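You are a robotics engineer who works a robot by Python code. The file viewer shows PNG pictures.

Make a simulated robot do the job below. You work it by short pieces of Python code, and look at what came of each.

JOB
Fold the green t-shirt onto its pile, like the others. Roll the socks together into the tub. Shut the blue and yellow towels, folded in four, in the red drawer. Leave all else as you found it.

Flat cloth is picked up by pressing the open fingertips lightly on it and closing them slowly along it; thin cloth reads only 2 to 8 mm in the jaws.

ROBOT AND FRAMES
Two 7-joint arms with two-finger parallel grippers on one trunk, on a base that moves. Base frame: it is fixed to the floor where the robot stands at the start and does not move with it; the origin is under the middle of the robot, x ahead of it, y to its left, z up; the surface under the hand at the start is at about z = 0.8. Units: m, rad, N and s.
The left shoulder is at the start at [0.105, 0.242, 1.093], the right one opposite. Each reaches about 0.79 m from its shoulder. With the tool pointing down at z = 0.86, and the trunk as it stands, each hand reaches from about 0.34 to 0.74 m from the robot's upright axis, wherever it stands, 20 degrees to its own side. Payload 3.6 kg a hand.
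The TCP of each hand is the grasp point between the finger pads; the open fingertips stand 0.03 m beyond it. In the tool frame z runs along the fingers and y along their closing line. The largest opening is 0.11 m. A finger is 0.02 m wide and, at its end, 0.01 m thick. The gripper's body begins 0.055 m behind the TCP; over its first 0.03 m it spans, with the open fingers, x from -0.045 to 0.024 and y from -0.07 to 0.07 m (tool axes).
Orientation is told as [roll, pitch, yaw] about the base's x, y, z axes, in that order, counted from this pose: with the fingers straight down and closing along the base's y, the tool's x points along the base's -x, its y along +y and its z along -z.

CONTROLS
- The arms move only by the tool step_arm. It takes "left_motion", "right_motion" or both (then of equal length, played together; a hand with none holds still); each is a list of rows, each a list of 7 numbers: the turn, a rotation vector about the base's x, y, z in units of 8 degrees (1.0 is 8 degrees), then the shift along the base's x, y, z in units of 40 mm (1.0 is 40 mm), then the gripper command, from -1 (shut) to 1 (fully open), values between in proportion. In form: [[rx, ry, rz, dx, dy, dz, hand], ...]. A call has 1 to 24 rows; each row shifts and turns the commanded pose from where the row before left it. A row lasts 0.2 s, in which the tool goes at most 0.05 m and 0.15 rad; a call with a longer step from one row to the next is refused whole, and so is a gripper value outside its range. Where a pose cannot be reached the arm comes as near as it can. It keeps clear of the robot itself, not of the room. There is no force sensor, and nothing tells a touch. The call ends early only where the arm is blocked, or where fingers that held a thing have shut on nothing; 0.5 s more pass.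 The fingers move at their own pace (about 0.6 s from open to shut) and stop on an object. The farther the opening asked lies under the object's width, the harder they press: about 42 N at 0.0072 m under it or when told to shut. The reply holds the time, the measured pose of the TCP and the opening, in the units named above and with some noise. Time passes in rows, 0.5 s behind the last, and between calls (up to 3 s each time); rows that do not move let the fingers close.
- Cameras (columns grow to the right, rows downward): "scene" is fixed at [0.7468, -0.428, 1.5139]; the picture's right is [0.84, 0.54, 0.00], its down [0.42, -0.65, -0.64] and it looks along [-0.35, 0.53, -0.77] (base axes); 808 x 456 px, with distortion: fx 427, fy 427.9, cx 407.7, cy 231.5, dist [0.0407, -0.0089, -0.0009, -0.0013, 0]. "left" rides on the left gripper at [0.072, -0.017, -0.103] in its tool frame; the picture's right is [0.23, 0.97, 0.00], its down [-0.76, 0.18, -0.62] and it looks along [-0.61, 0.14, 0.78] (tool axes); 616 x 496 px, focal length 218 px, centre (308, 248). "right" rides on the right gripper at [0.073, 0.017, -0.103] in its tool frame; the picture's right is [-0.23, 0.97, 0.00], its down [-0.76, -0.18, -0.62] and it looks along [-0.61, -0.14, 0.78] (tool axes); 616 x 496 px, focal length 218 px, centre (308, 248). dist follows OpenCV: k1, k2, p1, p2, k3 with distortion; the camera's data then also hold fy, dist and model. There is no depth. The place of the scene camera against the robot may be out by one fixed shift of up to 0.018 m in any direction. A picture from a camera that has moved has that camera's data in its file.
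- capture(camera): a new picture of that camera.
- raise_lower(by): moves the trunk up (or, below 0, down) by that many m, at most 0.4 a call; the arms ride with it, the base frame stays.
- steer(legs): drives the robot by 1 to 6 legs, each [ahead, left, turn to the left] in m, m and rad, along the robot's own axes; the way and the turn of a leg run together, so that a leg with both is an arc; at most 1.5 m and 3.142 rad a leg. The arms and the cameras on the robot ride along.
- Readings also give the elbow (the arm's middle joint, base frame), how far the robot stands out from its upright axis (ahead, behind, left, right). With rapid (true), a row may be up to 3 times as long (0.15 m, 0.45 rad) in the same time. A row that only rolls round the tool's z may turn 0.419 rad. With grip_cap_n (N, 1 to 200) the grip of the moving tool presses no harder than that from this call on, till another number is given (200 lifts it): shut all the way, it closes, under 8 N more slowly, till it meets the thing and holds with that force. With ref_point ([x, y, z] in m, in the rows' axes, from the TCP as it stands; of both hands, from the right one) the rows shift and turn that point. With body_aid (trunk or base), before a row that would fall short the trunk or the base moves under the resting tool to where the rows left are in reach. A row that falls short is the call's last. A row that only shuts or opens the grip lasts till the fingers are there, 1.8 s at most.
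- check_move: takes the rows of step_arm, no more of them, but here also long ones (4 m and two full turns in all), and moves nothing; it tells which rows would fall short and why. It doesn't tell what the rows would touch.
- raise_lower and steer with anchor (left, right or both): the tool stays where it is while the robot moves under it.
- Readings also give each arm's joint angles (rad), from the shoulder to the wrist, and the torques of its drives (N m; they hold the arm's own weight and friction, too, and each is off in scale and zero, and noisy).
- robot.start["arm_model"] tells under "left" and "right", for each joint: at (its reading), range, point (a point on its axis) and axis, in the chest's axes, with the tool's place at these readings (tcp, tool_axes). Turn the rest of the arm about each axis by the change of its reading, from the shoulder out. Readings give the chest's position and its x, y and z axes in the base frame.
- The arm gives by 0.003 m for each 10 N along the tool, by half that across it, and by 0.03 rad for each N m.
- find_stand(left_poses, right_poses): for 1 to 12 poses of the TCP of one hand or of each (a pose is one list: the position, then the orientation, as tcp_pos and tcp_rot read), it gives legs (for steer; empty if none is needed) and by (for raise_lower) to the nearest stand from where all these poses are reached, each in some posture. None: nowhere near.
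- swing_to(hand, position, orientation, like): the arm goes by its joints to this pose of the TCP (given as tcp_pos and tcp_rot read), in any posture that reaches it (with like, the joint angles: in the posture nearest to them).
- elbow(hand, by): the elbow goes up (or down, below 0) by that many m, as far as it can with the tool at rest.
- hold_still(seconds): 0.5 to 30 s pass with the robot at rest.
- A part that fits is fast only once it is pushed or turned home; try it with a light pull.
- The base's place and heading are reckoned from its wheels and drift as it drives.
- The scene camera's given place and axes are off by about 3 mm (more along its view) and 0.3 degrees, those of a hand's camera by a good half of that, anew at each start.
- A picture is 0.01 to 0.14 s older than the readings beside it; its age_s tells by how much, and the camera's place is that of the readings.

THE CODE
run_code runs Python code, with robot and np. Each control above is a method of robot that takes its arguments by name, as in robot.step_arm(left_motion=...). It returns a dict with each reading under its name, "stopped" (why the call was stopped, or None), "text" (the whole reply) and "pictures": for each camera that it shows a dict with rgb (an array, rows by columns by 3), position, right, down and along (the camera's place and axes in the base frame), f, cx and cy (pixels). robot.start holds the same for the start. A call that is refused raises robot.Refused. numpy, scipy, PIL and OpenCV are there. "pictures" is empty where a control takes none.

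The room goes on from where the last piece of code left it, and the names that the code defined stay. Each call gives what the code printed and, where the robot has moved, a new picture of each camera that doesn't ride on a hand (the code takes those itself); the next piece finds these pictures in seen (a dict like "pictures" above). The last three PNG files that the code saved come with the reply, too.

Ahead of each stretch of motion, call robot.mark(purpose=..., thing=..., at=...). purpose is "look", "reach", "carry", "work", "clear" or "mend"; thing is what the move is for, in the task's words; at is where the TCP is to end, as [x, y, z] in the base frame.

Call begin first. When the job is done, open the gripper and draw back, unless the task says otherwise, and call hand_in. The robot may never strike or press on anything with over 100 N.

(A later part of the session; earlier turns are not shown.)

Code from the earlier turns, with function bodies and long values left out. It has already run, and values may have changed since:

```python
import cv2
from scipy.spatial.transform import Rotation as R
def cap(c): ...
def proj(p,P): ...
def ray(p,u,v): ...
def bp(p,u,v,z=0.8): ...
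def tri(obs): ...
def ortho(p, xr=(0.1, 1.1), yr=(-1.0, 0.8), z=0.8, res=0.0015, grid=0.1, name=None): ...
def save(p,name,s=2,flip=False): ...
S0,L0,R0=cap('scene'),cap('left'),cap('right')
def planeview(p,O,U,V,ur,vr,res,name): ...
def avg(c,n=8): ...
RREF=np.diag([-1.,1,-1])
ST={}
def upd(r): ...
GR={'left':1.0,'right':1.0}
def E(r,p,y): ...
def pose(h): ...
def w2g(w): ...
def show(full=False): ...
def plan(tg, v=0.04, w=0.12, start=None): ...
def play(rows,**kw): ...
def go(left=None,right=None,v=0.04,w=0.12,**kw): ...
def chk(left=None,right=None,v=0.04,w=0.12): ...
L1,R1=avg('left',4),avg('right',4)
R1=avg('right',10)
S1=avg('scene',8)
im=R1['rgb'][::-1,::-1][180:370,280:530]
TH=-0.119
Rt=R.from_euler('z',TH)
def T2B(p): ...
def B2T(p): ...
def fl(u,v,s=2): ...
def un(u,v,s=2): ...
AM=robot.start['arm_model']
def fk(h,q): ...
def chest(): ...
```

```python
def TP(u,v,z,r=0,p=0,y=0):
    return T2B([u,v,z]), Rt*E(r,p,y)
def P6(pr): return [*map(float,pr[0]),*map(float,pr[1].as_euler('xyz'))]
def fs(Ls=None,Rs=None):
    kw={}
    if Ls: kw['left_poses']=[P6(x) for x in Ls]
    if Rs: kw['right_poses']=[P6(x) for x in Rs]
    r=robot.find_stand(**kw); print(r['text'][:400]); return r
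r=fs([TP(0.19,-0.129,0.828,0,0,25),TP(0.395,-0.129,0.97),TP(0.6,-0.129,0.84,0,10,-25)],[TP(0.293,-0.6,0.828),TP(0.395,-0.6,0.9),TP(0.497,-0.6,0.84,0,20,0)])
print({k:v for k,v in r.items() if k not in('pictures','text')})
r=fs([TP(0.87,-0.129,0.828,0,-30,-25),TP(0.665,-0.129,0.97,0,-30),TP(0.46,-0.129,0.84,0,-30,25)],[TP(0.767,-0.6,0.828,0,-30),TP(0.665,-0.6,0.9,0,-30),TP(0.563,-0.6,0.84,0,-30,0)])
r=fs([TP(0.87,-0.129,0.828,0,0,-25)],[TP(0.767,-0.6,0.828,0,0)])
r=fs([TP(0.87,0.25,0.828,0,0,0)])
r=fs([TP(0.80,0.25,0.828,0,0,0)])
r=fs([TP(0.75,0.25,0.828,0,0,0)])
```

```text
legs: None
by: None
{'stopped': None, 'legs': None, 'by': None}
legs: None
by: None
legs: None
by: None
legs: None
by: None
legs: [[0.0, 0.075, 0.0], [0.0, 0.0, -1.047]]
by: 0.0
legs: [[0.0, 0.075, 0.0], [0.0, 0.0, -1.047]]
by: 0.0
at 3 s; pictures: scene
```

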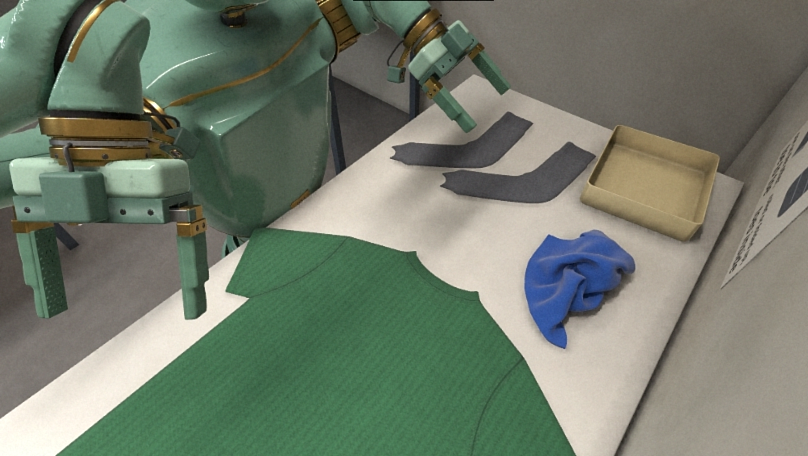

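```python
def _rod(a,t):
    K=np.array([[0,-a[2],a[1]],[a[2],0,-a[0]],[-a[1],a[0],0]]); return np.eye(3)+np.sin(t)*K+(1-np.cos(t))*K@K
_AX={h:[np.array(a)/np.linalg.norm(a) for a in AM[h]['axis']] for h in AM}
def fkj(h,q):
    m=AM[h]; Rm=np.eye(3); t=np.zeros(3); pts=[];ax=[]
    for i in range(7):
        a=_AX[h][i]; p=np.array(m['point'][i]); pts.append(Rm@p+t); ax.append(Rm@a)
        Ri=_rod(a,q[i]-m['at'][i]); t=t+Rm@(p-Ri@p); Rm=Rm@Ri
    P=Rm@np.array(m['tcp'])+t; pts=np.array(pts); ax=np.array(ax)
    J=np.vstack([np.cross(ax,P-pts).T,ax.T])
    return P,Rm@np.array(m['tool_axes']).T,pts,J
CH0=(np.array([0.0898,0,1.0975]),R.from_euler('y',0.2418).as_matrix())  # chest in the robot's own frame
def ik(h,p,rot,q0,ch=CH0,it=120,mar=0.03):
    c,C=ch; pt=C.T@(np.array(p)-c); Rg=C.T@rot.as_matrix()@RREF
    lo,hi=np.array(AM[h]['range']).T; lo=lo+mar; hi=hi-mar; q=np.clip(np.array(q0,float),lo,hi)
    W=np.diag([1,1,1,.3,.3,.3])
    for k in range(it):
        P,Rm,pts,J=fkj(h,q); e=np.r_[pt-P,cv2.Rodrigues(Rg@Rm.T)[0].ravel()]
        if np.linalg.norm(W@e)<3e-4: break
        Jw=W@J; act=np.ones(7)
        for _ in range(3):
            Ja=Jw*act; dq=Ja.T@np.linalg.solve(Ja@Ja.T+4e-4*np.eye(6),W@e)
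            bad=((q<=lo)&(dq<0))|((q>=hi)&(dq>0))
            if not bad.any(): break
            act[bad]=0
        q=np.clip(q+dq*min(1,0.3/max(1e-9,np.abs(dq).max())),lo,hi)
    return q,np.linalg.norm(W@e),c+C@pts[3]
Q0={h:np.array(AM[h]['at']) for h in AM}
for h,y in(('left',0.24),('right',-0.24)):
  for pit in(30,15,0,-15,-30,-45,-60,-70):
    q=Q0[h].copy(); ok=[]
    q,e,_=ik(h,[0.45,y,0.83],E(0,pit,0),q); qa=q.copy()
    for x in np.arange(0.45,0.95,0.01):
        q,e,_=ik(h,[x,y,0.83],E(0,pit,0),q)
        if e<1e-3: ok.append(x)
    q=qa
    for x in np.arange(0.45,0.1,-0.01):
        q,e,_=ik(h,[x,y,0.83],E(0,pit,0),q)
        if e<1e-3: ok.append(x)
    print(h,pit,(round(min(ok),2),round(max(ok),2),len(ok)) if ok else None)
```

```text
left 30 (np.float64(0.25), np.float64(0.6), 37)
left 15 (np.float64(0.3), np.float64(0.65), 37)
left 0 (np.float64(0.35), np.float64(0.7), 37)
left -15 (np.float64(0.4), np.float64(0.75), 37)
left -30 (np.float64(0.44), np.float64(0.79), 37)
left -45 (np.float64(0.46), np.float64(0.83), 38)
left -60 (np.float64(0.46), np.float64(0.85), 40)
left -70 (np.float64(0.11), np.float64(0.85), 46)
right 30 (np.float64(0.25), np.float64(0.47), 24)
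right 15 (np.float64(0.3), np.float64(0.55), 27)
right 0 (np.float64(0.35), np.float64(0.64), 31)
right -15 (np.float64(0.4), np.float64(0.72), 34)
right -30 (np.float64(0.44), np.float64(0.78), 36)
right -45 (np.float64(0.63), np.float64(0.83), 21)
right -60 (np.float64(0.8), np.float64(0.85), 6)
right -70 None
at 3 s; pictures: none, as the robot has not moved
```

```python
rng=np.random.default_rng(0)
def ikb(h,p,rot,br,ch=CH0,tries=6,mar=0.05):
    # br: sign of joint 6
    seeds=[np.array([2.231,0.56,-1.672,2.138,2.505,-1.808,2.11]),np.array([1.6,0.5,-1.2,1.2,1.8,-1.5,1.0])] if br<0 else [np.array([1.887,0.883,-1.299,2.36,-2.084,2.203,-2.414]),np.array([1.6,0.5,-1.2,1.2,-1.5,1.5,-2.0])]
    best=None
    for k in range(tries):
        s=seeds[k%2]+(rng.normal(0,0.5,7) if k>1 else 0)
        q,e,el=ik(h,p,rot,s,ch,it=60,mar=mar)
        if e<1e-3 and q[5]*br>0 and el[2]>0.9: return q,el
    return None
import time
t0=time.time()
for br in(-1,1):
  print('branch',br,'(left arm; right mirrored)')
  for pit in(20,0,-30,-45):
    for x,y in[(0.35,0.24),(0.3,0.45),(0.5,0.24),(0.5,0.0),(0.65,0.24),(0.78,0.24)]:
        s=''
        for yaw in range(-120,121,20):
            s+='#' if ikb('left',[x,y,0.83],R.from_euler('y',pit,degrees=True)*E(0,0,yaw),br,tries=3) is not None else '.'
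        print(pit,x,y,s)
print(time.time()-t0)
```

```text
branch -1 (left arm; right mirrored)
20 0.35 0.24 ###########..
20 0.3 0.45 #############
20 0.5 0.24 ############.
20 0.5 0.0 ###########..
20 0.65 0.24 .............
20 0.78 0.24 .............
0 0.35 0.24 .............
0 0.3 0.45 #############
0 0.5 0.24 ###########..
0 0.5 0.0 ###########..
0 0.65 0.24 #############
0 0.78 0.24 .............
-30 0.35 0.24 .............
-30 0.3 0.45 .............
-30 0.5 0.24 ##########...
-30 0.5 0.0 #########....
-30 0.65 0.24 #############
-30 0.78 0.24 #############
-45 0.35 0.24 .............
-45 0.3 0.45 .............
-45 0.5 0.24 ###########..
-45 0.5 0.0 #########....
-45 0.65 0.24 ############.
-45 0.78 0.24 #############
branch 1 (left arm; right mirrored)
20 0.35 0.24 .....########
20 0.3 0.45 .#.....######
20 0.5 0.24 ......#######
20 0.5 0.0 .....########
20 0.65 0.24 .............
20 0.78 0.24 .............
0 0.35 0.24 .............
0 0.3 0.45 ##....#######
0 0.5 0.24 ..#..########
0 0.5 0.0 ...##########
0 0.65 0.24 .......######
0 0.78 0.24 .............
-30 0.35 0.24 .............
-30 0.3 0.45 .............
-30 0.5 0.24 #..##########
-30 0.5 0.0 #############
-30 0.65 0.24 #...#########
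-30 0.78 0.24 #.....#######
-45 0.35 0.24 .............
-45 0.3 0.45 .............
-45 0.5 0.24 .............
-45 0.5 0.0 #############
-45 0.65 0.24 #############
-45 0.78 0.24 ##..#########
9.647839307785034
at 3 s; pictures: none, as the robot has not moved
```

```python
for x in (0.70,0.73,0.76,0.80,0.85):
    chk(left=[([x,0.24,0.83],E(0,0,0),1)])
for x in (0.36,0.33,0.30,0.26):
    chk(left=[([x,0.24,0.83],E(0,0,0),1)])
save(S1['rgb'][40:280,150:420],'a.png',4)
```

```text
10 every row is in reach
10 left hand would fall short: row 10 (row 10: the arm is stretched; short by 0.024 m and 0.052 rad; the last pose is in reach with the trunk moved by -0.05 m; with body_aid the robot looks for a place from which the rows are in reach)
11 left hand would fall short: row 10, 11 (row 10: the arm is stretched; short by 0.011 m and 0.017 rad; the last pose is in reach with the trunk moved by -0.15 m; with body_aid the robot looks for a place from which the rows are in reach)
12 left hand would fall short: row 10, 11, 12 (row 10: the arm is stretched; short by 0.011 m and 0.017 rad; no clear posture reaches the last pose from here; it does with the base 0.1 m ahead and 0.0 to the left and the trunk moved by -0.15; with body_aid the robot looks for a place from which the rows are in reach)
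12 left hand would fall short: row 9, 10, 11, 12 (row 9: the arm is stretched; short by 0.009 m and 0.017 rad; no clear posture reaches the last pose from here; it does with the base 0.2 m ahead and 0.0 to the left; with body_aid the robot looks for a place from which the rows are in reach)
9 every row is in reach
10 left hand would fall short: row 5, 6, 7, 8, 9, 10 (row 5: joint 4 at its end (1 is at the shoulder); short by 0.014 m and 0.035 rad; the last pose is in reach with the trunk moved by 0.05 m; with body_aid the robot looks for a place from which the rows are in reach)
10 left hand would fall short: row 4, 5, 6, 7, 8, 9, 10 (row 4: joint 4 at its end (1 is at the shoulder); short by 0.012 m and 0.017 rad; the last pose is in reach with the trunk moved by 0.05 m; with body_aid the robot looks for a place from which the rows are in reach)
11 left hand would fall short: row 4, 5, 6, 7, 8, 9, 10, 11 (row 4: joint 4 at its end (1 is at the shoulder); short by 0.026 m and 0.052 rad; the last pose is in reach with the trunk moved by 0.1 m; with body_aid the robot looks for a place from which the rows are in reach)
at 3 s; pictures: scene, a.png
```

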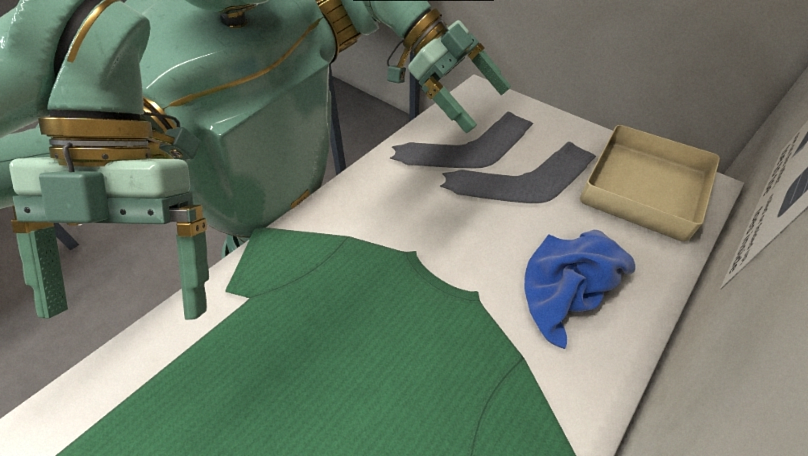

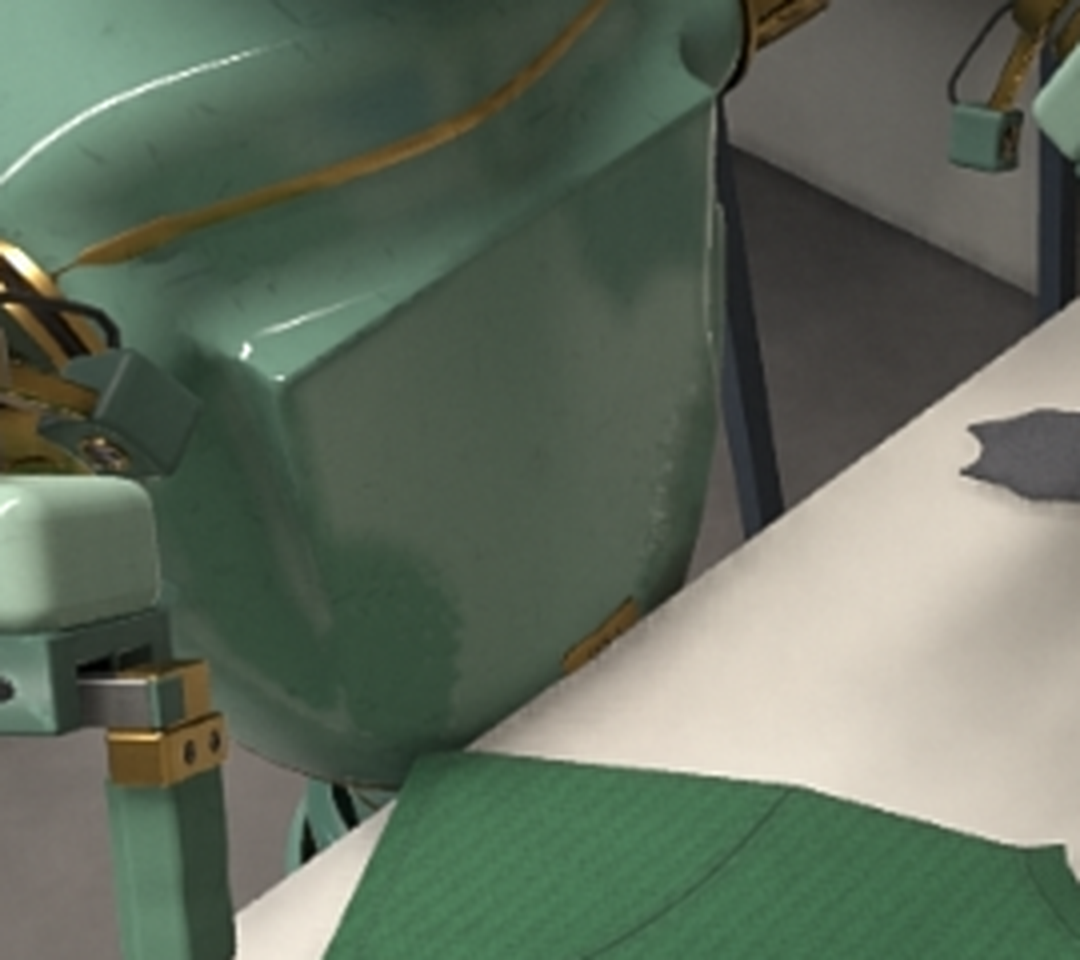

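```python
def leg_to(x,y,th,frm=None):
    x0,y0,t0=frm if frm is not None else ST['robot x, y, heading']
    d=np.array([[np.cos(t0),np.sin(t0)],[-np.sin(t0),np.cos(t0)]])@np.array([x-x0,y-y0]); a=(th-t0+np.pi)%(2*np.pi)-np.pi
    V=np.eye(2) if abs(a)<1e-4 else np.array([[np.sin(a)/a,-(1-np.cos(a))/a],[(1-np.cos(a))/a,np.sin(a)/a]])
    l=np.linalg.solve(V,d); return [float(l[0]),float(l[1]),float(a)]
def drive(u,v,dh=0.0,**kw):
    p=T2B([u,v,0]); r=robot.steer(legs=[leg_to(p[0],p[1],TH+np.radians(dh))],**kw); upd(r)
    if r['stopped']: print('STOPPED',r['text'])
    return r
def showT(full=False):
    for h in('left','right'):
        p,r=pose(h); print(h,'T',B2T(p),np.round((Rt.inv()*r).as_euler('xyz',degrees=True),1),'w',ST[h+'_width'],'elb',B2T(ST[h+'_elbow']).round(2))
        if full: print('   q',ST[h+'_joint angles'],'tau',ST[h+'_joint torques'])
    b=ST['robot x, y, heading']; print('t',ST['time'],'baseT',B2T([b[0],b[1],0])[:2],round(np.degrees(b[2]-TH),2),'chestT',B2T(ST['chest position']),'stopped',ST['stopped'])
def toT(p):
    q=dict(p)
    for k in('position','right','down','along'): q[k]=B2T(p[k])
    return q
robot.mark(purpose='reach',thing='green t-shirt',at=list(T2B([0.19,-0.129,0.83])))
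drive(-0.19,-0.38)
showT(True)
L2,R2,S2=toT(avg('left',4)),toT(avg('right',6)),toT(avg('scene',4))
save(R2,'a.png',2,True); ortho(L2,xr=(0.1,1.0),yr=(-0.9,0.5),z=0.798,name='b.png');
```

```text
left T [ 0.3055 -0.2746  1.1294] [  0.3 -54.9  -0.1] w 0.11 elb [0.13 0.01 1.24]
   q [2.4, 0.656, -1.613, 2.278, 1.785, -1.899, 2.238] tau [8.93, 0.79, 6.32, -2.41, -0.89, -0.36, -0.18]
right T [ 0.2276 -0.7952  1.1998] [  0.1 -37.9 -57.7] w 0.11 elb [-0.01 -0.9   1.24]
   q [2.962, 1.091, -2.005, 2.035, -2.829, 2.847, -2.752] tau [7.64, -7.67, 5.32, -3.55, -0.34, -0.43, 0.0]
t 6.3 baseT [-0.1907 -0.3971] 0.11 chestT [-0.1077 -0.3956  1.0978] stopped None
at 6 s; pictures: scene, a.png, b.png
```

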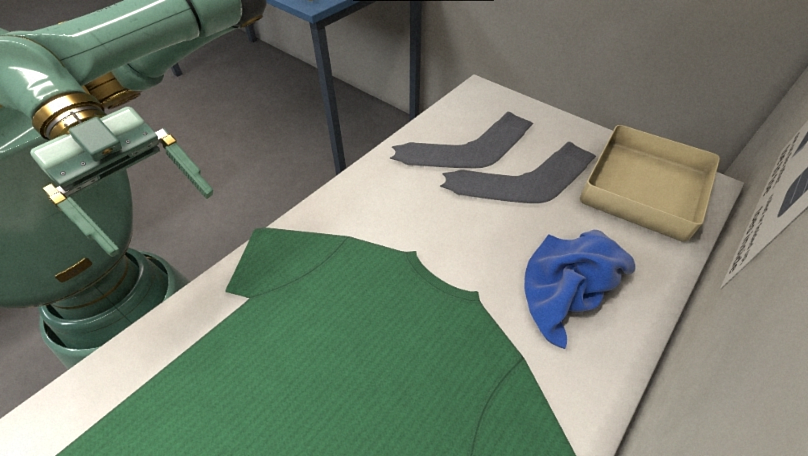

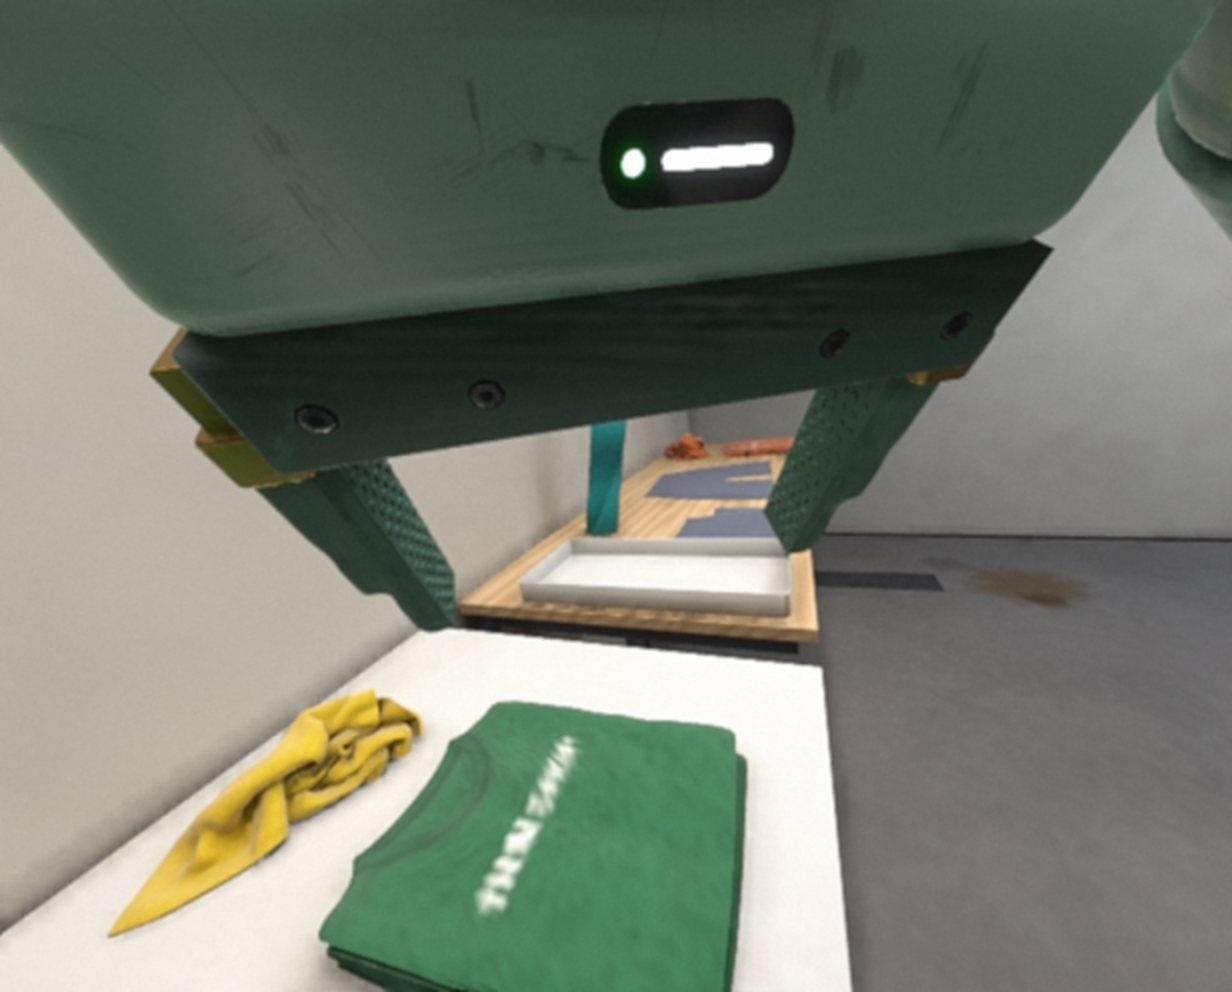

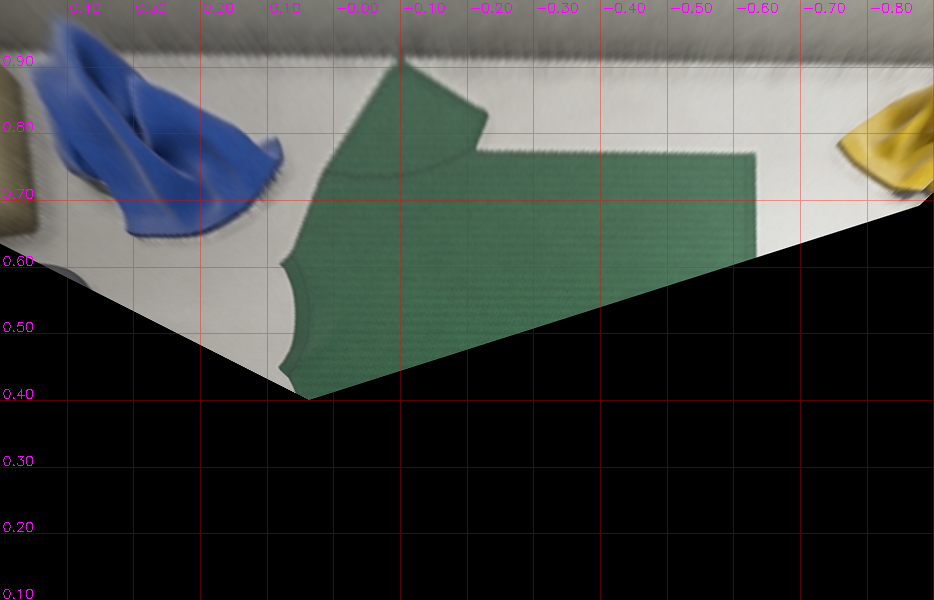

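```python
R1T=toT(R1)
print(tri([(R1T,*fl(728,629)),(R2,*fl(354,861))]))
print(tri([(R1T,*fl(739,588)),(R2,*fl(449,740))]))
print(tri([(R1T,*fl(592,658)),(R2,*fl(109,936))]))
print(tri([(R1T,*fl(1001,558)),(R2,*fl(822,667))]))
print(tri([(R1T,*fl(745,651)),(R2,*fl(319,937))]))
ortho(R2,xr=(0.1,1.0),yr=(-1.4,-0.7),z=0.83,res=0.001,grid=0.05,name='a.png');
```

```text
(array([ 0.594 , -0.8702,  0.8201]), [0.00020190540020427074, 0.00020190540020421463])
(array([ 0.6119, -1.0222,  0.8163]), [0.0007114835351172777, 0.0007114835351169889])
(array([ 0.7952, -0.7577,  0.7996]), [0.00017104646584069631, 0.00017104646584031487])
(array([ 0.1573, -1.3004,  0.7906]), [0.002166071026663947, 0.0021660710266640294])
(array([ 0.5545, -0.8114,  0.8284]), [0.002364839633134674, 0.0023648396331348654])
at 6 s; pictures: a.png
```

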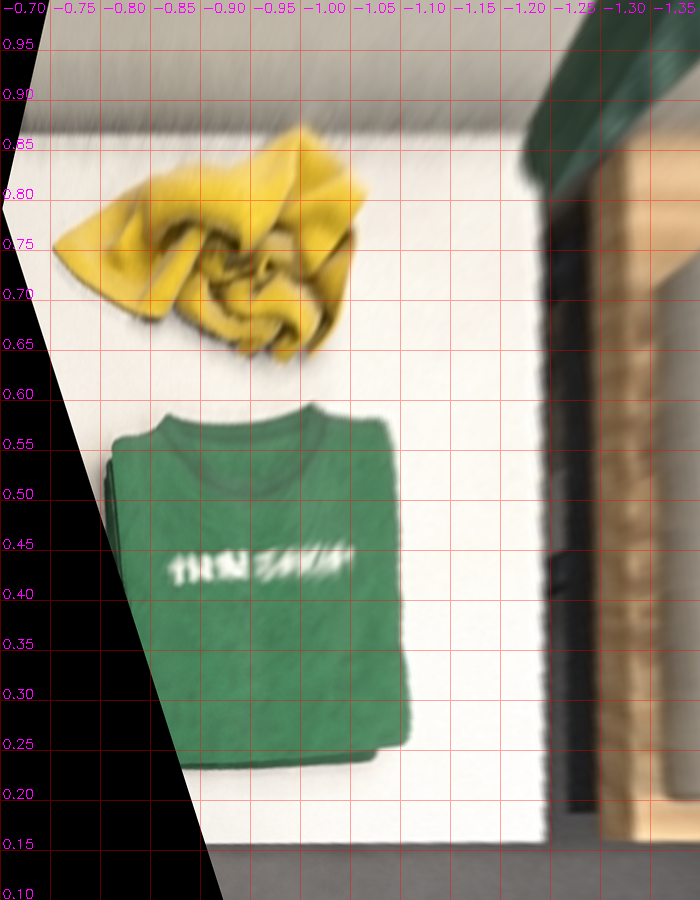

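```python
def local(pr):
    b=ST['robot x, y, heading']; Rb=R.from_euler('z',b[2]); return Rb.inv().apply(pr[0]-np.array([b[0],b[1],0])),Rb.inv()*pr[1]
def chl():
    b=ST['robot x, y, heading']; Rb=R.from_euler('z',b[2]); c,C=chest(); return Rb.inv().apply(c-np.array([b[0],b[1],0])),Rb.inv().as_matrix()@C
def W(u,v,z,r=0,p=0,y=0,w=None,n=None):
    P,Q=TP(u,v,z,r,p,y); return (P,Q,None if w is None else w2g(w),n)
def mark(purpose,thing,u,v,z): robot.mark(purpose=purpose,thing=thing,at=[float(x) for x in T2B([u,v,z])])
tgt=TP(0.293,-0.60,0.95)
q,e,el=ik('right',*local(tgt),Q0['left'],chl()); print(q,e,el)
mark('reach','green t-shirt',0.293,-0.60,0.95)
r=robot.swing_to(hand='right',position=[float(x) for x in tgt[0]],orientation=[float(x) for x in tgt[1].as_euler('xyz')],like=[float(x) for x in q]); upd(r); print(r['text'][:300])
showT(True)
chk(left=[W(0.20,-0.135,0.90,0,0,25,0.05)],right=[W(0.293,-0.60,0.90,0,0,0,0.05)]);
```

```text
[ 2.0246  0.8234 -1.6852  1.9471  2.3269 -1.8923  1.7223] 1.979451461628127e-05 [ 0.3302 -0.4496  1.1393]
time: 13.3
left_tcp_pos: [0.2711, -0.3085, 1.1292]
left_tcp_rot: [0.005, -0.956, -0.121]
left_width: 0.11
left_joint angles: [2.398, 0.656, -1.613, 2.278, 1.784, -1.899, 2.239]
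left_joint torques: [9.18, 0.05, 6.37, -2.68, -0.9, -0.4, -0.17]
left_elbow: [0.1332, -0.002, 1.2391]
right_tcp_pos: [0.219
left T [ 0.3058 -0.2741  1.1292] [  0.3 -54.8  -0.1] w 0.11 elb [0.13 0.01 1.24]
   q [2.398, 0.656, -1.613, 2.278, 1.784, -1.899, 2.239] tau [9.18, 0.05, 6.37, -2.68, -0.9, -0.4, -0.17]
right T [ 0.2929 -0.5998  0.9502] [ 0.1 -0.2 -0.1] w 0.11 elb [ 0.14 -0.85  1.14]
   q [2.046, 0.827, -1.709, 1.955, 2.323, -1.869, 1.714] tau [13.84, -0.19, 7.34, -1.04, 0.21, 0.03, 0.01]
t 13.3 baseT [-0.1906 -0.3969] 0.11 chestT [-0.1074 -0.3952  1.098 ] stopped None
9 every row is in reach
at 13 s; pictures: scene
```

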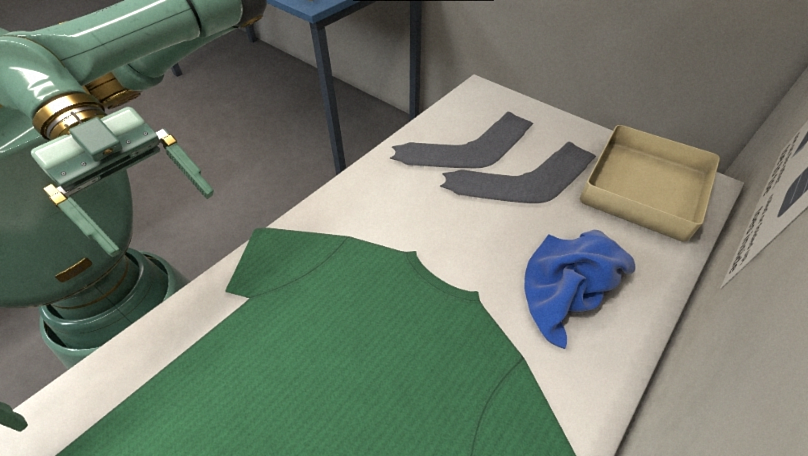

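```python
R3=toT(avg('right',3))
mark('reach','green t-shirt',0.195,-0.135,0.87)
go(left=[W(0.195,-0.135,0.87,0,0,25,0.05)],right=[W(0.293,-0.60,0.87,0,0,0,0.05)])
showT(True)
L4,R4=toT(avg('left',3)),toT(avg('right',3))
a=ortho(L4,xr=(0.1,0.4),yr=(-0.3,0.05),z=0.798,res=0.0005,grid=0.05);b=ortho(R4,xr=(0.15,0.45),yr=(-0.75,-0.45),z=0.798,res=0.0005,grid=0.05)
save(np.hstack([a,b]),'a.png',1)
save(np.hstack([L4['rgb'][::-1,::-1],R4['rgb'][::-1,::-1]]),'b.png',1.3)
```

```text
left T [ 0.1945 -0.1354  0.8709] [ 0.   0.  24.9] w 0.0499 elb [0.07 0.12 1.11]
   q [1.993, 1.138, -1.902, 2.353, 2.014, -1.677, 2.15] tau [8.1, -0.54, 6.55, 1.11, 0.02, -0.02, -0.13]
right T [ 0.2926 -0.6     0.87  ] [-0.1  0.3 -0.1] w 0.0499 elb [ 0.15 -0.85  1.1 ]
   q [1.855, 0.824, -1.733, 1.953, 2.086, -1.733, 1.663] tau [13.99, 0.25, 7.3, -0.17, 0.21, 0.04, 0.01]
t 16.2 baseT [-0.1906 -0.3969] 0.11 chestT [-0.1075 -0.3951  1.098 ] stopped None
at 16 s; pictures: scene, a.png, b.png
```

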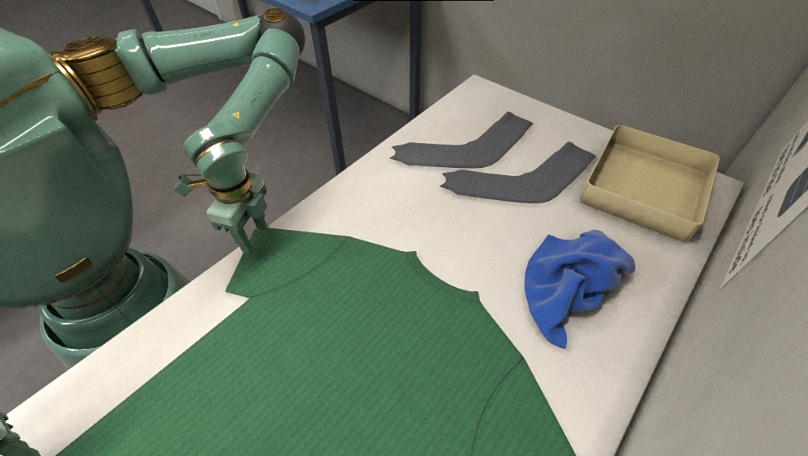

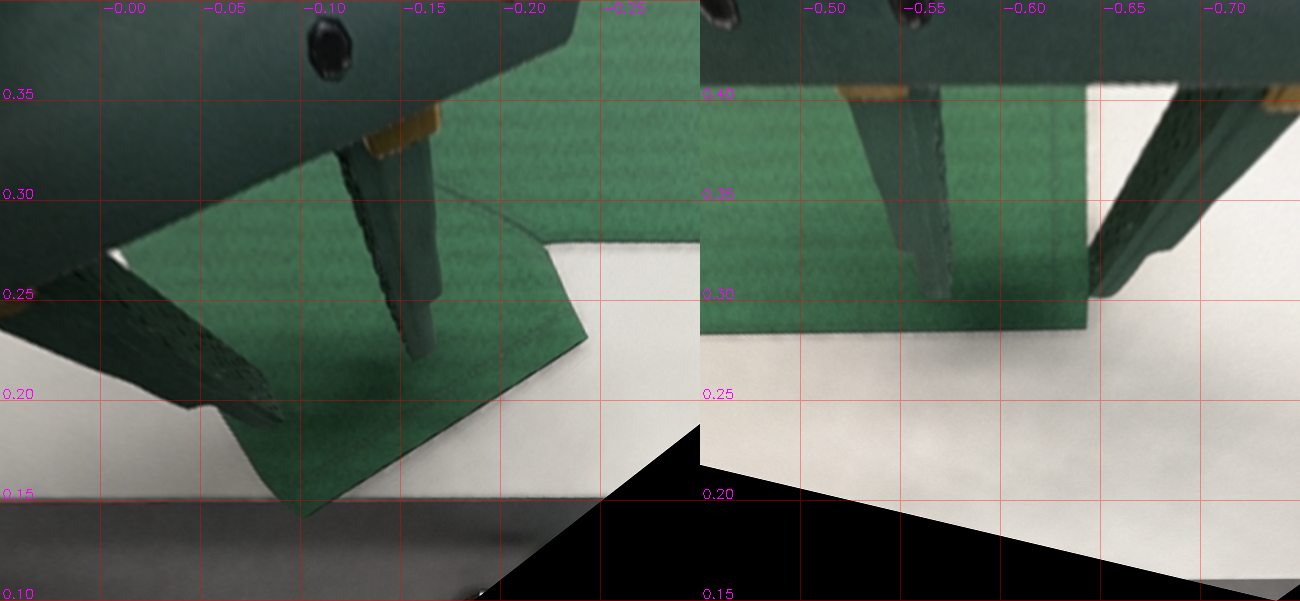

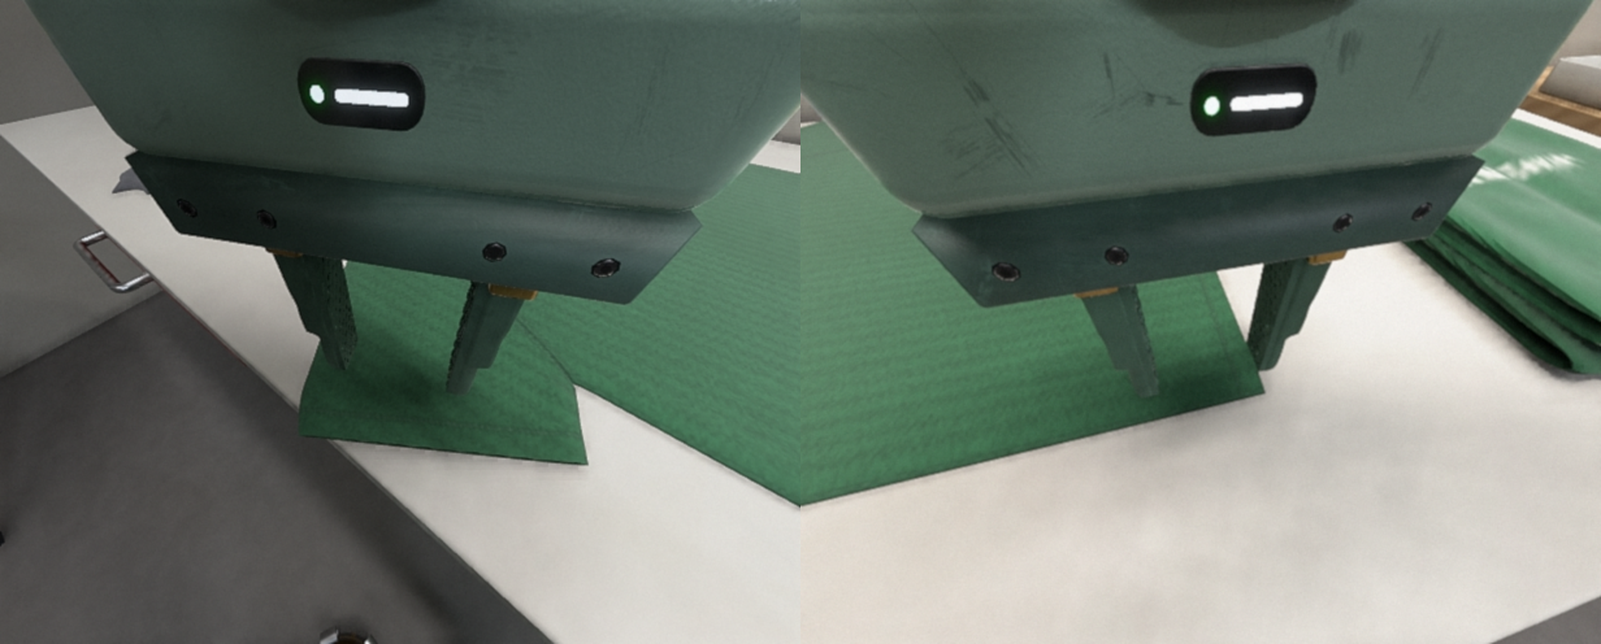

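```python
def fz(h,tau0):
    c,C=chest(); P,Rm,pts,J=fkj(h,ST[h+'_joint angles'])
    d=np.array(ST[h+'_joint torques'])-tau0
    F=np.linalg.lstsq(J[:3].T,-d,rcond=None)[0]; return B2T(C@F)
def tau(h): return np.array(ST[h+'_joint torques'])
mark('reach','green t-shirt',0.184,-0.144,0.826)
go(left=[W(0.184,-0.144,0.836,0,0,32,0.05,3)],right=[W(0.299,-0.605,0.836,0,0,0,0.05,3)])
showT(True); t0={h:tau(h) for h in GR}
go(left=[W(0.184,-0.144,0.826,0,0,32,0.05,3)],right=[W(0.299,-0.605,0.826,0,0,0,0.05,3)])
showT(True); print({h:fz(h,t0[h]) for h in GR})
def hands(name='b.png',s=1.3):
    global Lc,Rc
    Lc,Rc=toT(avg('left',2)),toT(avg('right',2))
    save(np.hstack([Lc['rgb'][::-1,::-1],Rc['rgb'][::-1,::-1]]),name,s)
hands()
```

```text
left T [ 0.1837 -0.1435  0.8359] [-0.2  0.1 31.9] w 0.0499 elb [0.07 0.12 1.1 ]
   q [1.899, 1.114, -1.941, 2.37, 1.861, -1.597, 2.3] tau [7.44, 0.74, 6.65, 1.31, -0.07, 0.14, -0.22]
right T [ 0.299  -0.6051  0.836 ] [0.1 0.  0. ] w 0.0499 elb [ 0.15 -0.84  1.08]
   q [1.77, 0.822, -1.737, 1.911, 1.984, -1.67, 1.607] tau [13.15, 0.72, 7.26, 0.38, 0.13, 0.08, -0.03]
t 17.3 baseT [-0.1906 -0.3969] 0.11 chestT [-0.1076 -0.3949  1.0979] stopped None
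left T [ 0.1834 -0.1444  0.8336] [ 0.1 -0.5 31.9] w 0.0499 elb [0.08 0.11 1.1 ]
   q [1.89, 1.101, -1.943, 2.365, 1.847, -1.6, 2.313] tau [2.8, 0.23, 1.11, 0.84, 0.11, 0.43, -0.2]
right T [ 0.2992 -0.6046  0.8346] [-0.6 -0.7  0. ] w 0.0499 elb [ 0.15 -0.84  1.08]
   q [1.766, 0.813, -1.74, 1.911, 1.965, -1.672, 1.62] tau [5.66, 0.55, 0.89, 0.74, 0.8, 0.61, 0.02]
t 18.6 baseT [-0.1906 -0.3969] 0.11 chestT [-0.1097 -0.3949  1.0981] stopped None
{'left': array([ 0.9319,  0.6741, 18.8194]), 'right': array([ 2.8544, -0.2974, 18.1037])}
at 19 s; pictures: scene, b.png
```

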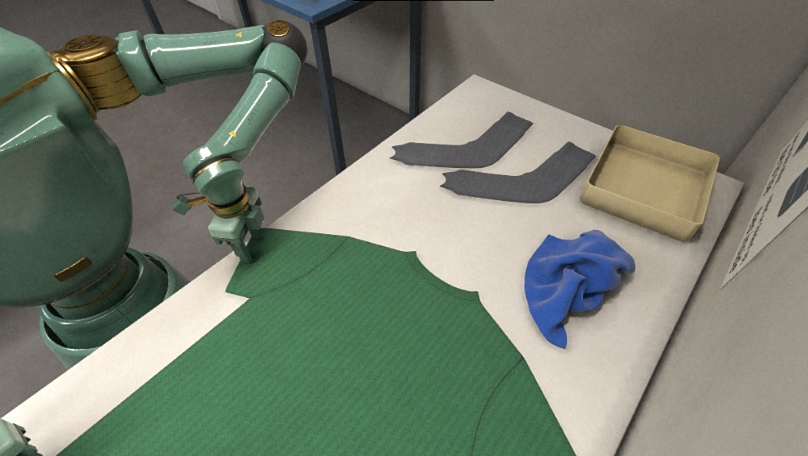

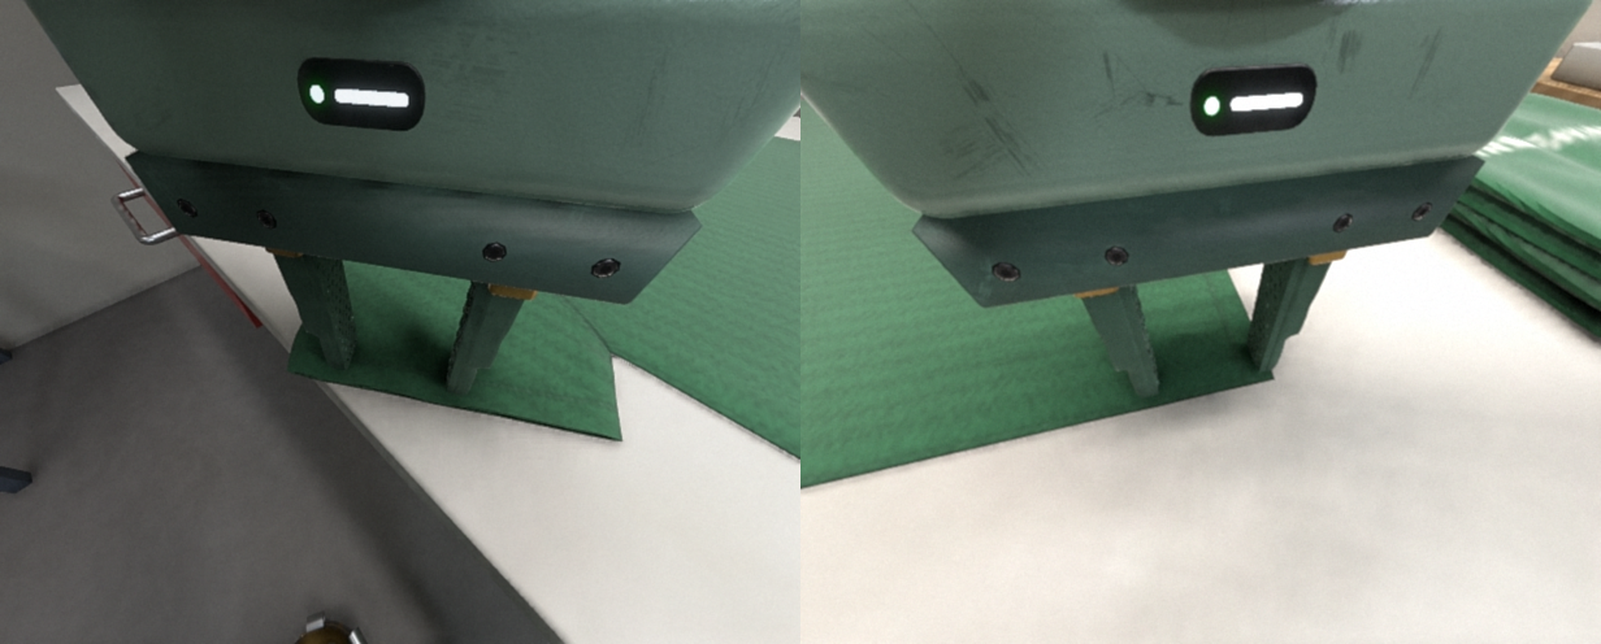

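```python
def rows_rel(h,dT=(0,0,0),w=None,n=1,rv=(0,0,0)):
    d=T2B(dT)/n/0.04; g0=GR[h]; g1=g0 if w is None else w2g(w); rr=T2B(rv)/n/8
    return [[*map(float,rr),*map(float,d),float(g0+(g1-g0)*(i+1)/n)] for i in range(n)]
mark('work','green t-shirt',0.184,-0.144,0.834)
play({'left':rows_rel('left',(0,0,0.002),0.044,2),'right':rows_rel('right',(0,0.003,0.002),0.044,2)})
showT(True); print({h:fz(h,t0[h]) for h in GR})
```

```text
left T [ 0.1832 -0.145   0.8338] [ 0.1 -0.5 32.4] w 0.0422 elb [0.08 0.11 1.1 ]
   q [1.89, 1.103, -1.943, 2.368, 1.845, -1.599, 2.323] tau [4.63, -0.06, 2.71, 1.46, 0.18, 0.18, -0.15]
right T [ 0.2996 -0.603   0.8346] [-0.6 -0.5 -0.1] w 0.0422 elb [ 0.15 -0.84  1.08]
   q [1.77, 0.806, -1.742, 1.908, 1.97, -1.674, 1.623] tau [7.44, -0.49, 3.35, 0.68, 0.56, 0.92, 0.0]
t 19.2 baseT [-0.1906 -0.397 ] 0.0 chestT [-0.1092 -0.3956  1.098 ] stopped None
{'left': array([ 1.5348,  1.0581, 11.6796]), 'right': array([ 0.1032, -3.3315, 14.6164])}
at 19 s; pictures: scene
```

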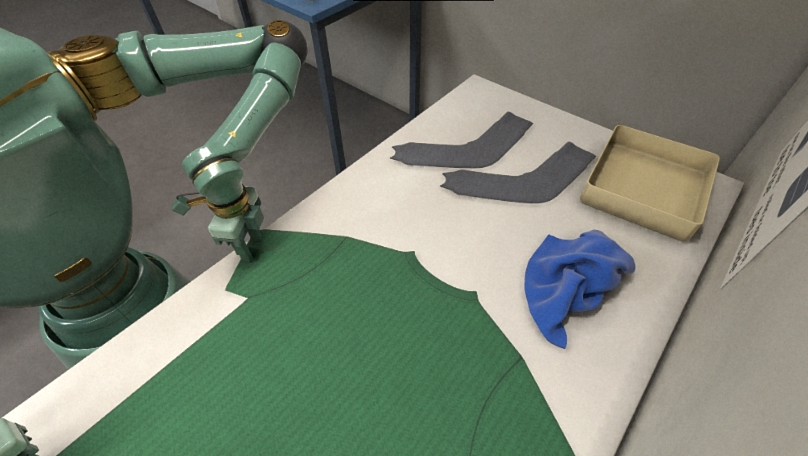

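```python
CMD={'left':TP(0.184,-0.144,0.828,0,0,32),'right':TP(0.299,-0.602,0.828)}
def sync(*hs):
    for h in (hs or GR): CMD[h]=pose(h)
def play(rows,**kw):
    n=len(next(iter(rows.values()))); nc=int(np.ceil(n/24)); sz=int(np.ceil(n/nc))
    for i in range(0,n,sz):
        r=robot.step_arm(**{h+'_motion':rows[h][i:i+sz] for h in rows},**kw); upd(r)
        for h in rows:
            p,q=CMD[h]
            for row in rows[h][i:i+sz]:
                p=p+np.array(row[3:6])*0.04; q=R.from_rotvec(np.array(row[:3])*np.radians(8))*q
            CMD[h]=(p,q); GR[h]=rows[h][min(n,i+sz)-1][6]
        if r['stopped']:
            print('STOPPED',r['stopped']); print(r['text']); sync(*rows); return False
    return True
_plan=plan
def plan(tg,v=0.04,w=0.12,start=None):
    return _plan(tg,v,w,start or {h:(*CMD[h],GR[h]) for h in tg})
go(left=[W(0.184,-0.144,0.830,0,0,32,0.0,8),(None,None,None,2)],right=[W(0.299,-0.582,0.830,0,0,0,0.0,8),(None,None,None,2)])
showT(True); print({h:fz(h,t0[h]) for h in GR}); hands()
```

```text
left T [ 0.1835 -0.1452  0.8339] [ 0.1 -0.2 32.3] w 0.005 elb [0.08 0.11 1.1 ]
   q [1.89, 1.103, -1.941, 2.367, 1.852, -1.599, 2.318] tau [5.5, -0.19, 3.84, 1.03, 0.03, 0.02, -0.22]
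right T [ 0.2995 -0.5819  0.8347] [-0.5 -0.3  0.2] w 0.0047 elb [ 0.16 -0.83  1.08]
   q [1.773, 0.75, -1.744, 1.899, 1.977, -1.674, 1.665] tau [10.23, -0.76, 4.38, 0.76, 0.48, 0.56, 0.02]
t 21.3 baseT [-0.1906 -0.3969] 0.11 chestT [-0.1085 -0.3952  1.0981] stopped None
{'left': array([-0.2492,  1.4272,  9.6727]), 'right': array([ 0.3132, -2.9163,  8.7103])}
at 21 s; pictures: scene, b.png
```

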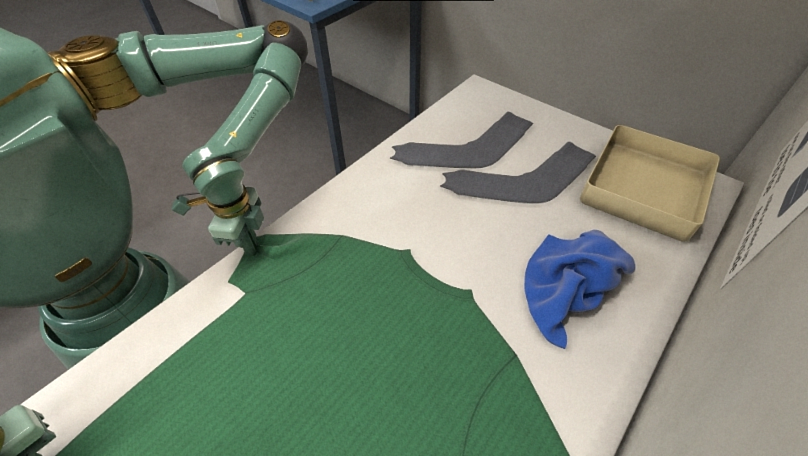

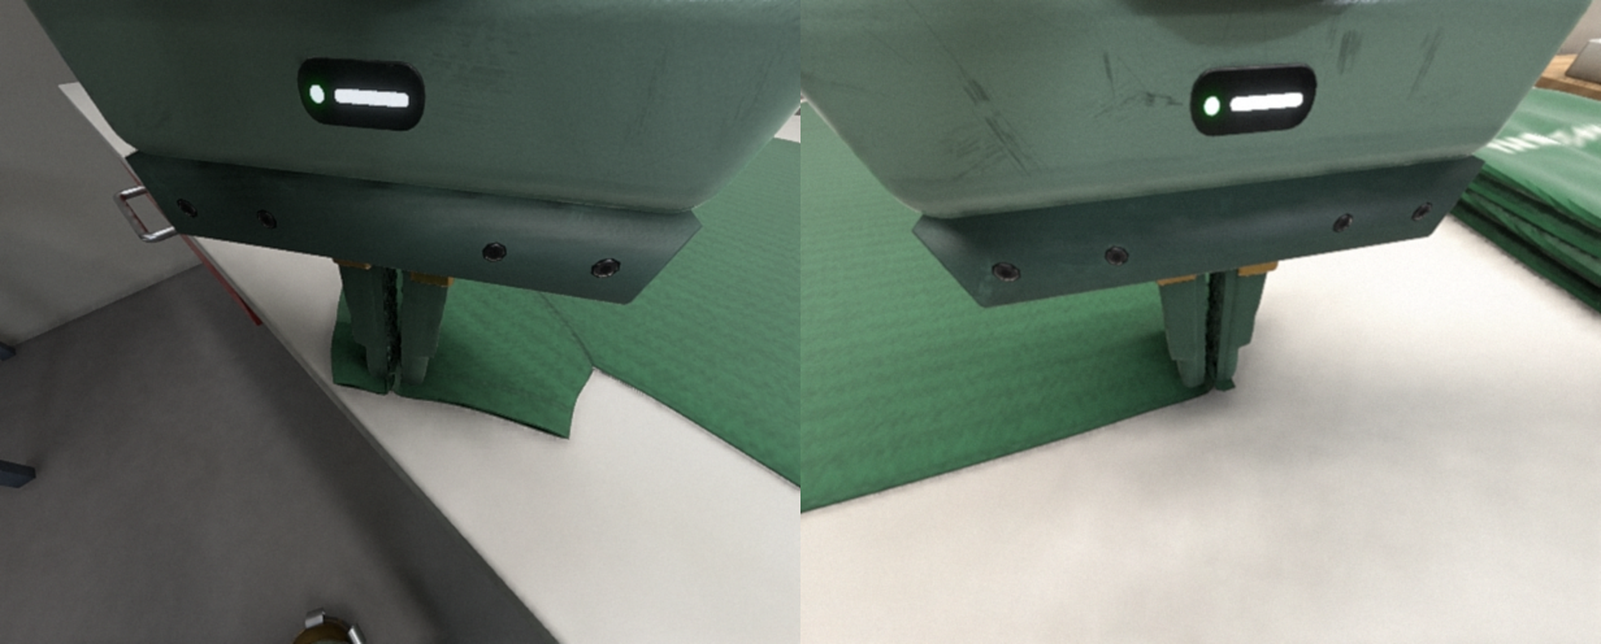

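```python
ZT=0.802
def sceneo(name='a.png',xr=(0.1,0.95),yr=(-0.6,0.75),res=0.0012,n=3,z=None):
    global Sc
    Sc=toT(avg('scene',n)); Sc['position']=Sc['position']+SOFF
    return ortho(Sc,xr=xr,yr=yr,z=ZT if z is None else z,res=res,grid=0.05,name=name)
SOFF=np.array([-0.004,-0.006,0.0])
mark('work','green t-shirt',0.175,-0.144,1.0)
wl=[W(0.182,-0.144,0.87,0,0,30),W(0.172,-0.144,1.0,0,0,15)];wr=[W(0.295,-0.582,0.87),W(0.275,-0.582,0.99)]
chk(left=wl,right=wr)
go(left=wl,right=wr,v=0.025)
showT(); sceneo(yr=(-0.6,0.3)); hands()
```

```text
6 every row is in reach
left T [ 0.1718 -0.1447  1.001 ] [ 0.4 -0.1 15.4] w 0.005 elb [0.05 0.12 1.17]
right T [ 0.2759 -0.5818  0.9906] [-0.1  0.1  0.2] w 0.0034 elb [ 0.14 -0.84  1.17]
t 23.4 baseT [-0.1906 -0.3969] 0.11 chestT [-0.1073 -0.395   1.0979] stopped None
at 24 s; pictures: scene, a.png, b.png
```

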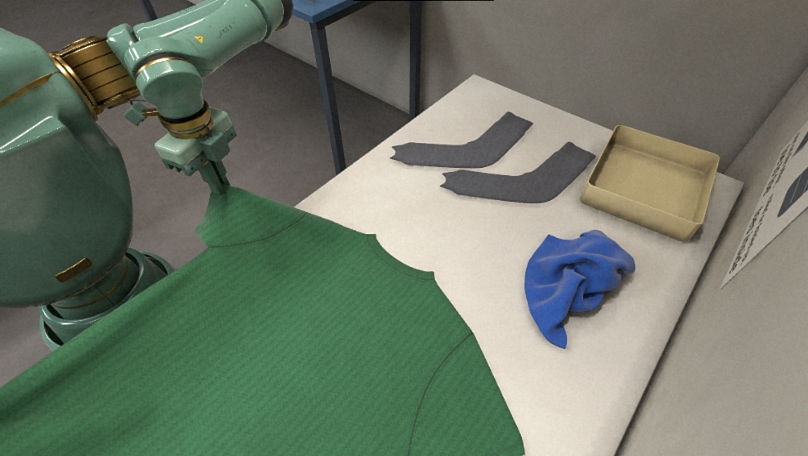

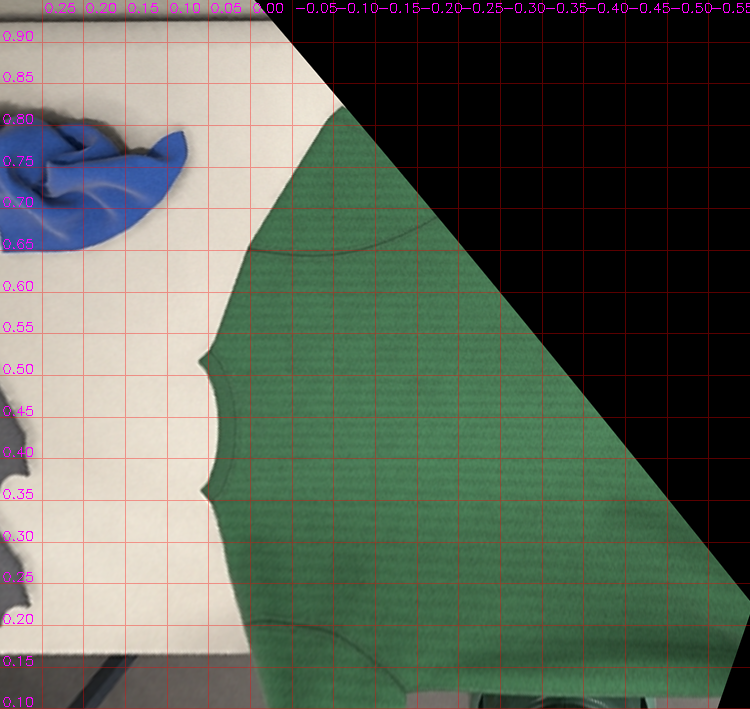

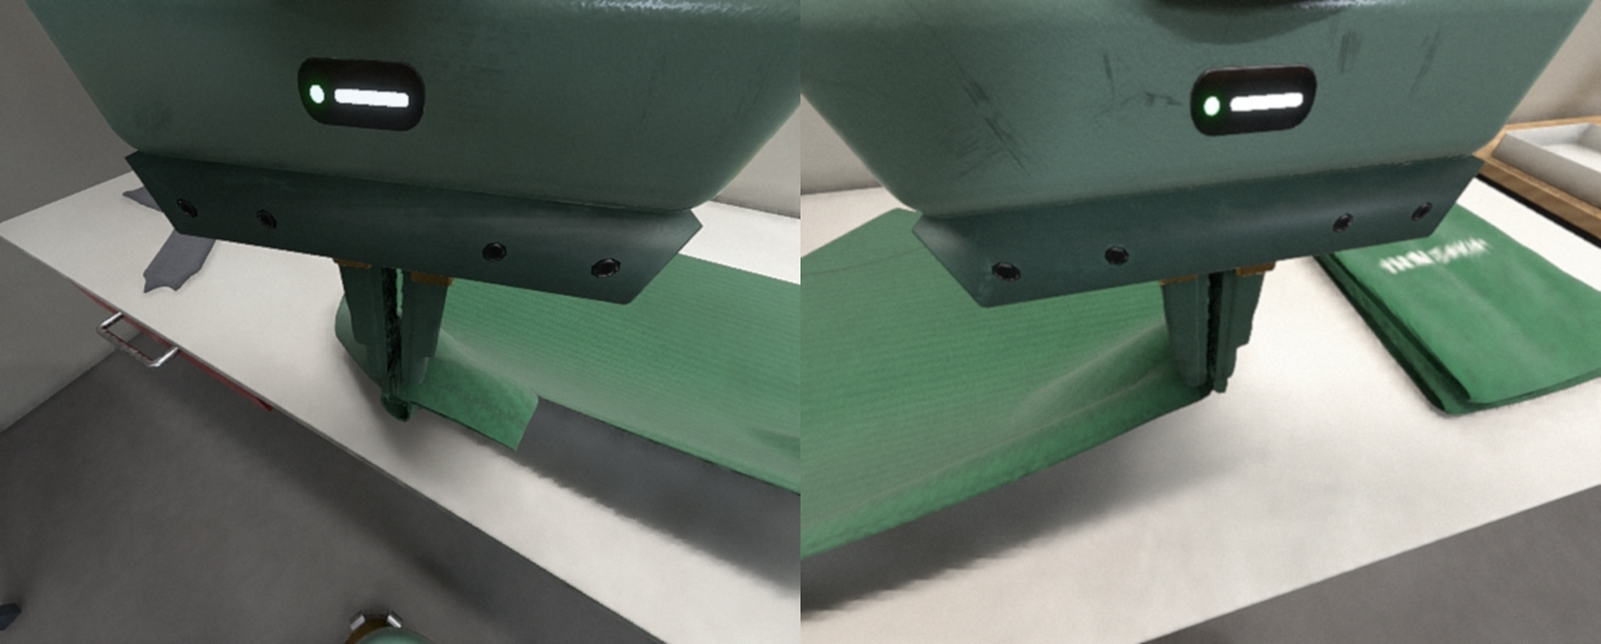

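```python
mark('work','green t-shirt',0.41,-0.16,0.95)
wl=[W(0.24,-0.15,1.005,0,3,8),W(0.31,-0.155,0.995,0,8,0),W(0.41,-0.16,0.955,0,15,-14)]
wr=[W(0.29,-0.588,0.95,0,3),W(0.315,-0.593,0.915,0,8),W(0.365,-0.598,0.895,0,15)]
chk(left=wl,right=wr)
go(left=wl,right=wr,v=0.025)
showT(); sceneo(yr=(-0.6,0.3)); hands()
```

```text
7 every row is in reach
left T [ 0.4104 -0.1608  0.9551] [  0.5  14.8 -13.9] w 0.005 elb [ 0.2  -0.04  1.14]
right T [ 0.365  -0.5977  0.896 ] [ 0.2 14.7  0.2] w 0.0034 elb [ 0.19 -0.78  1.11]
t 27.2 baseT [-0.1906 -0.3969] 0.11 chestT [-0.1074 -0.395   1.0979] stopped None
at 28 s; pictures: scene, a.png, b.png
```

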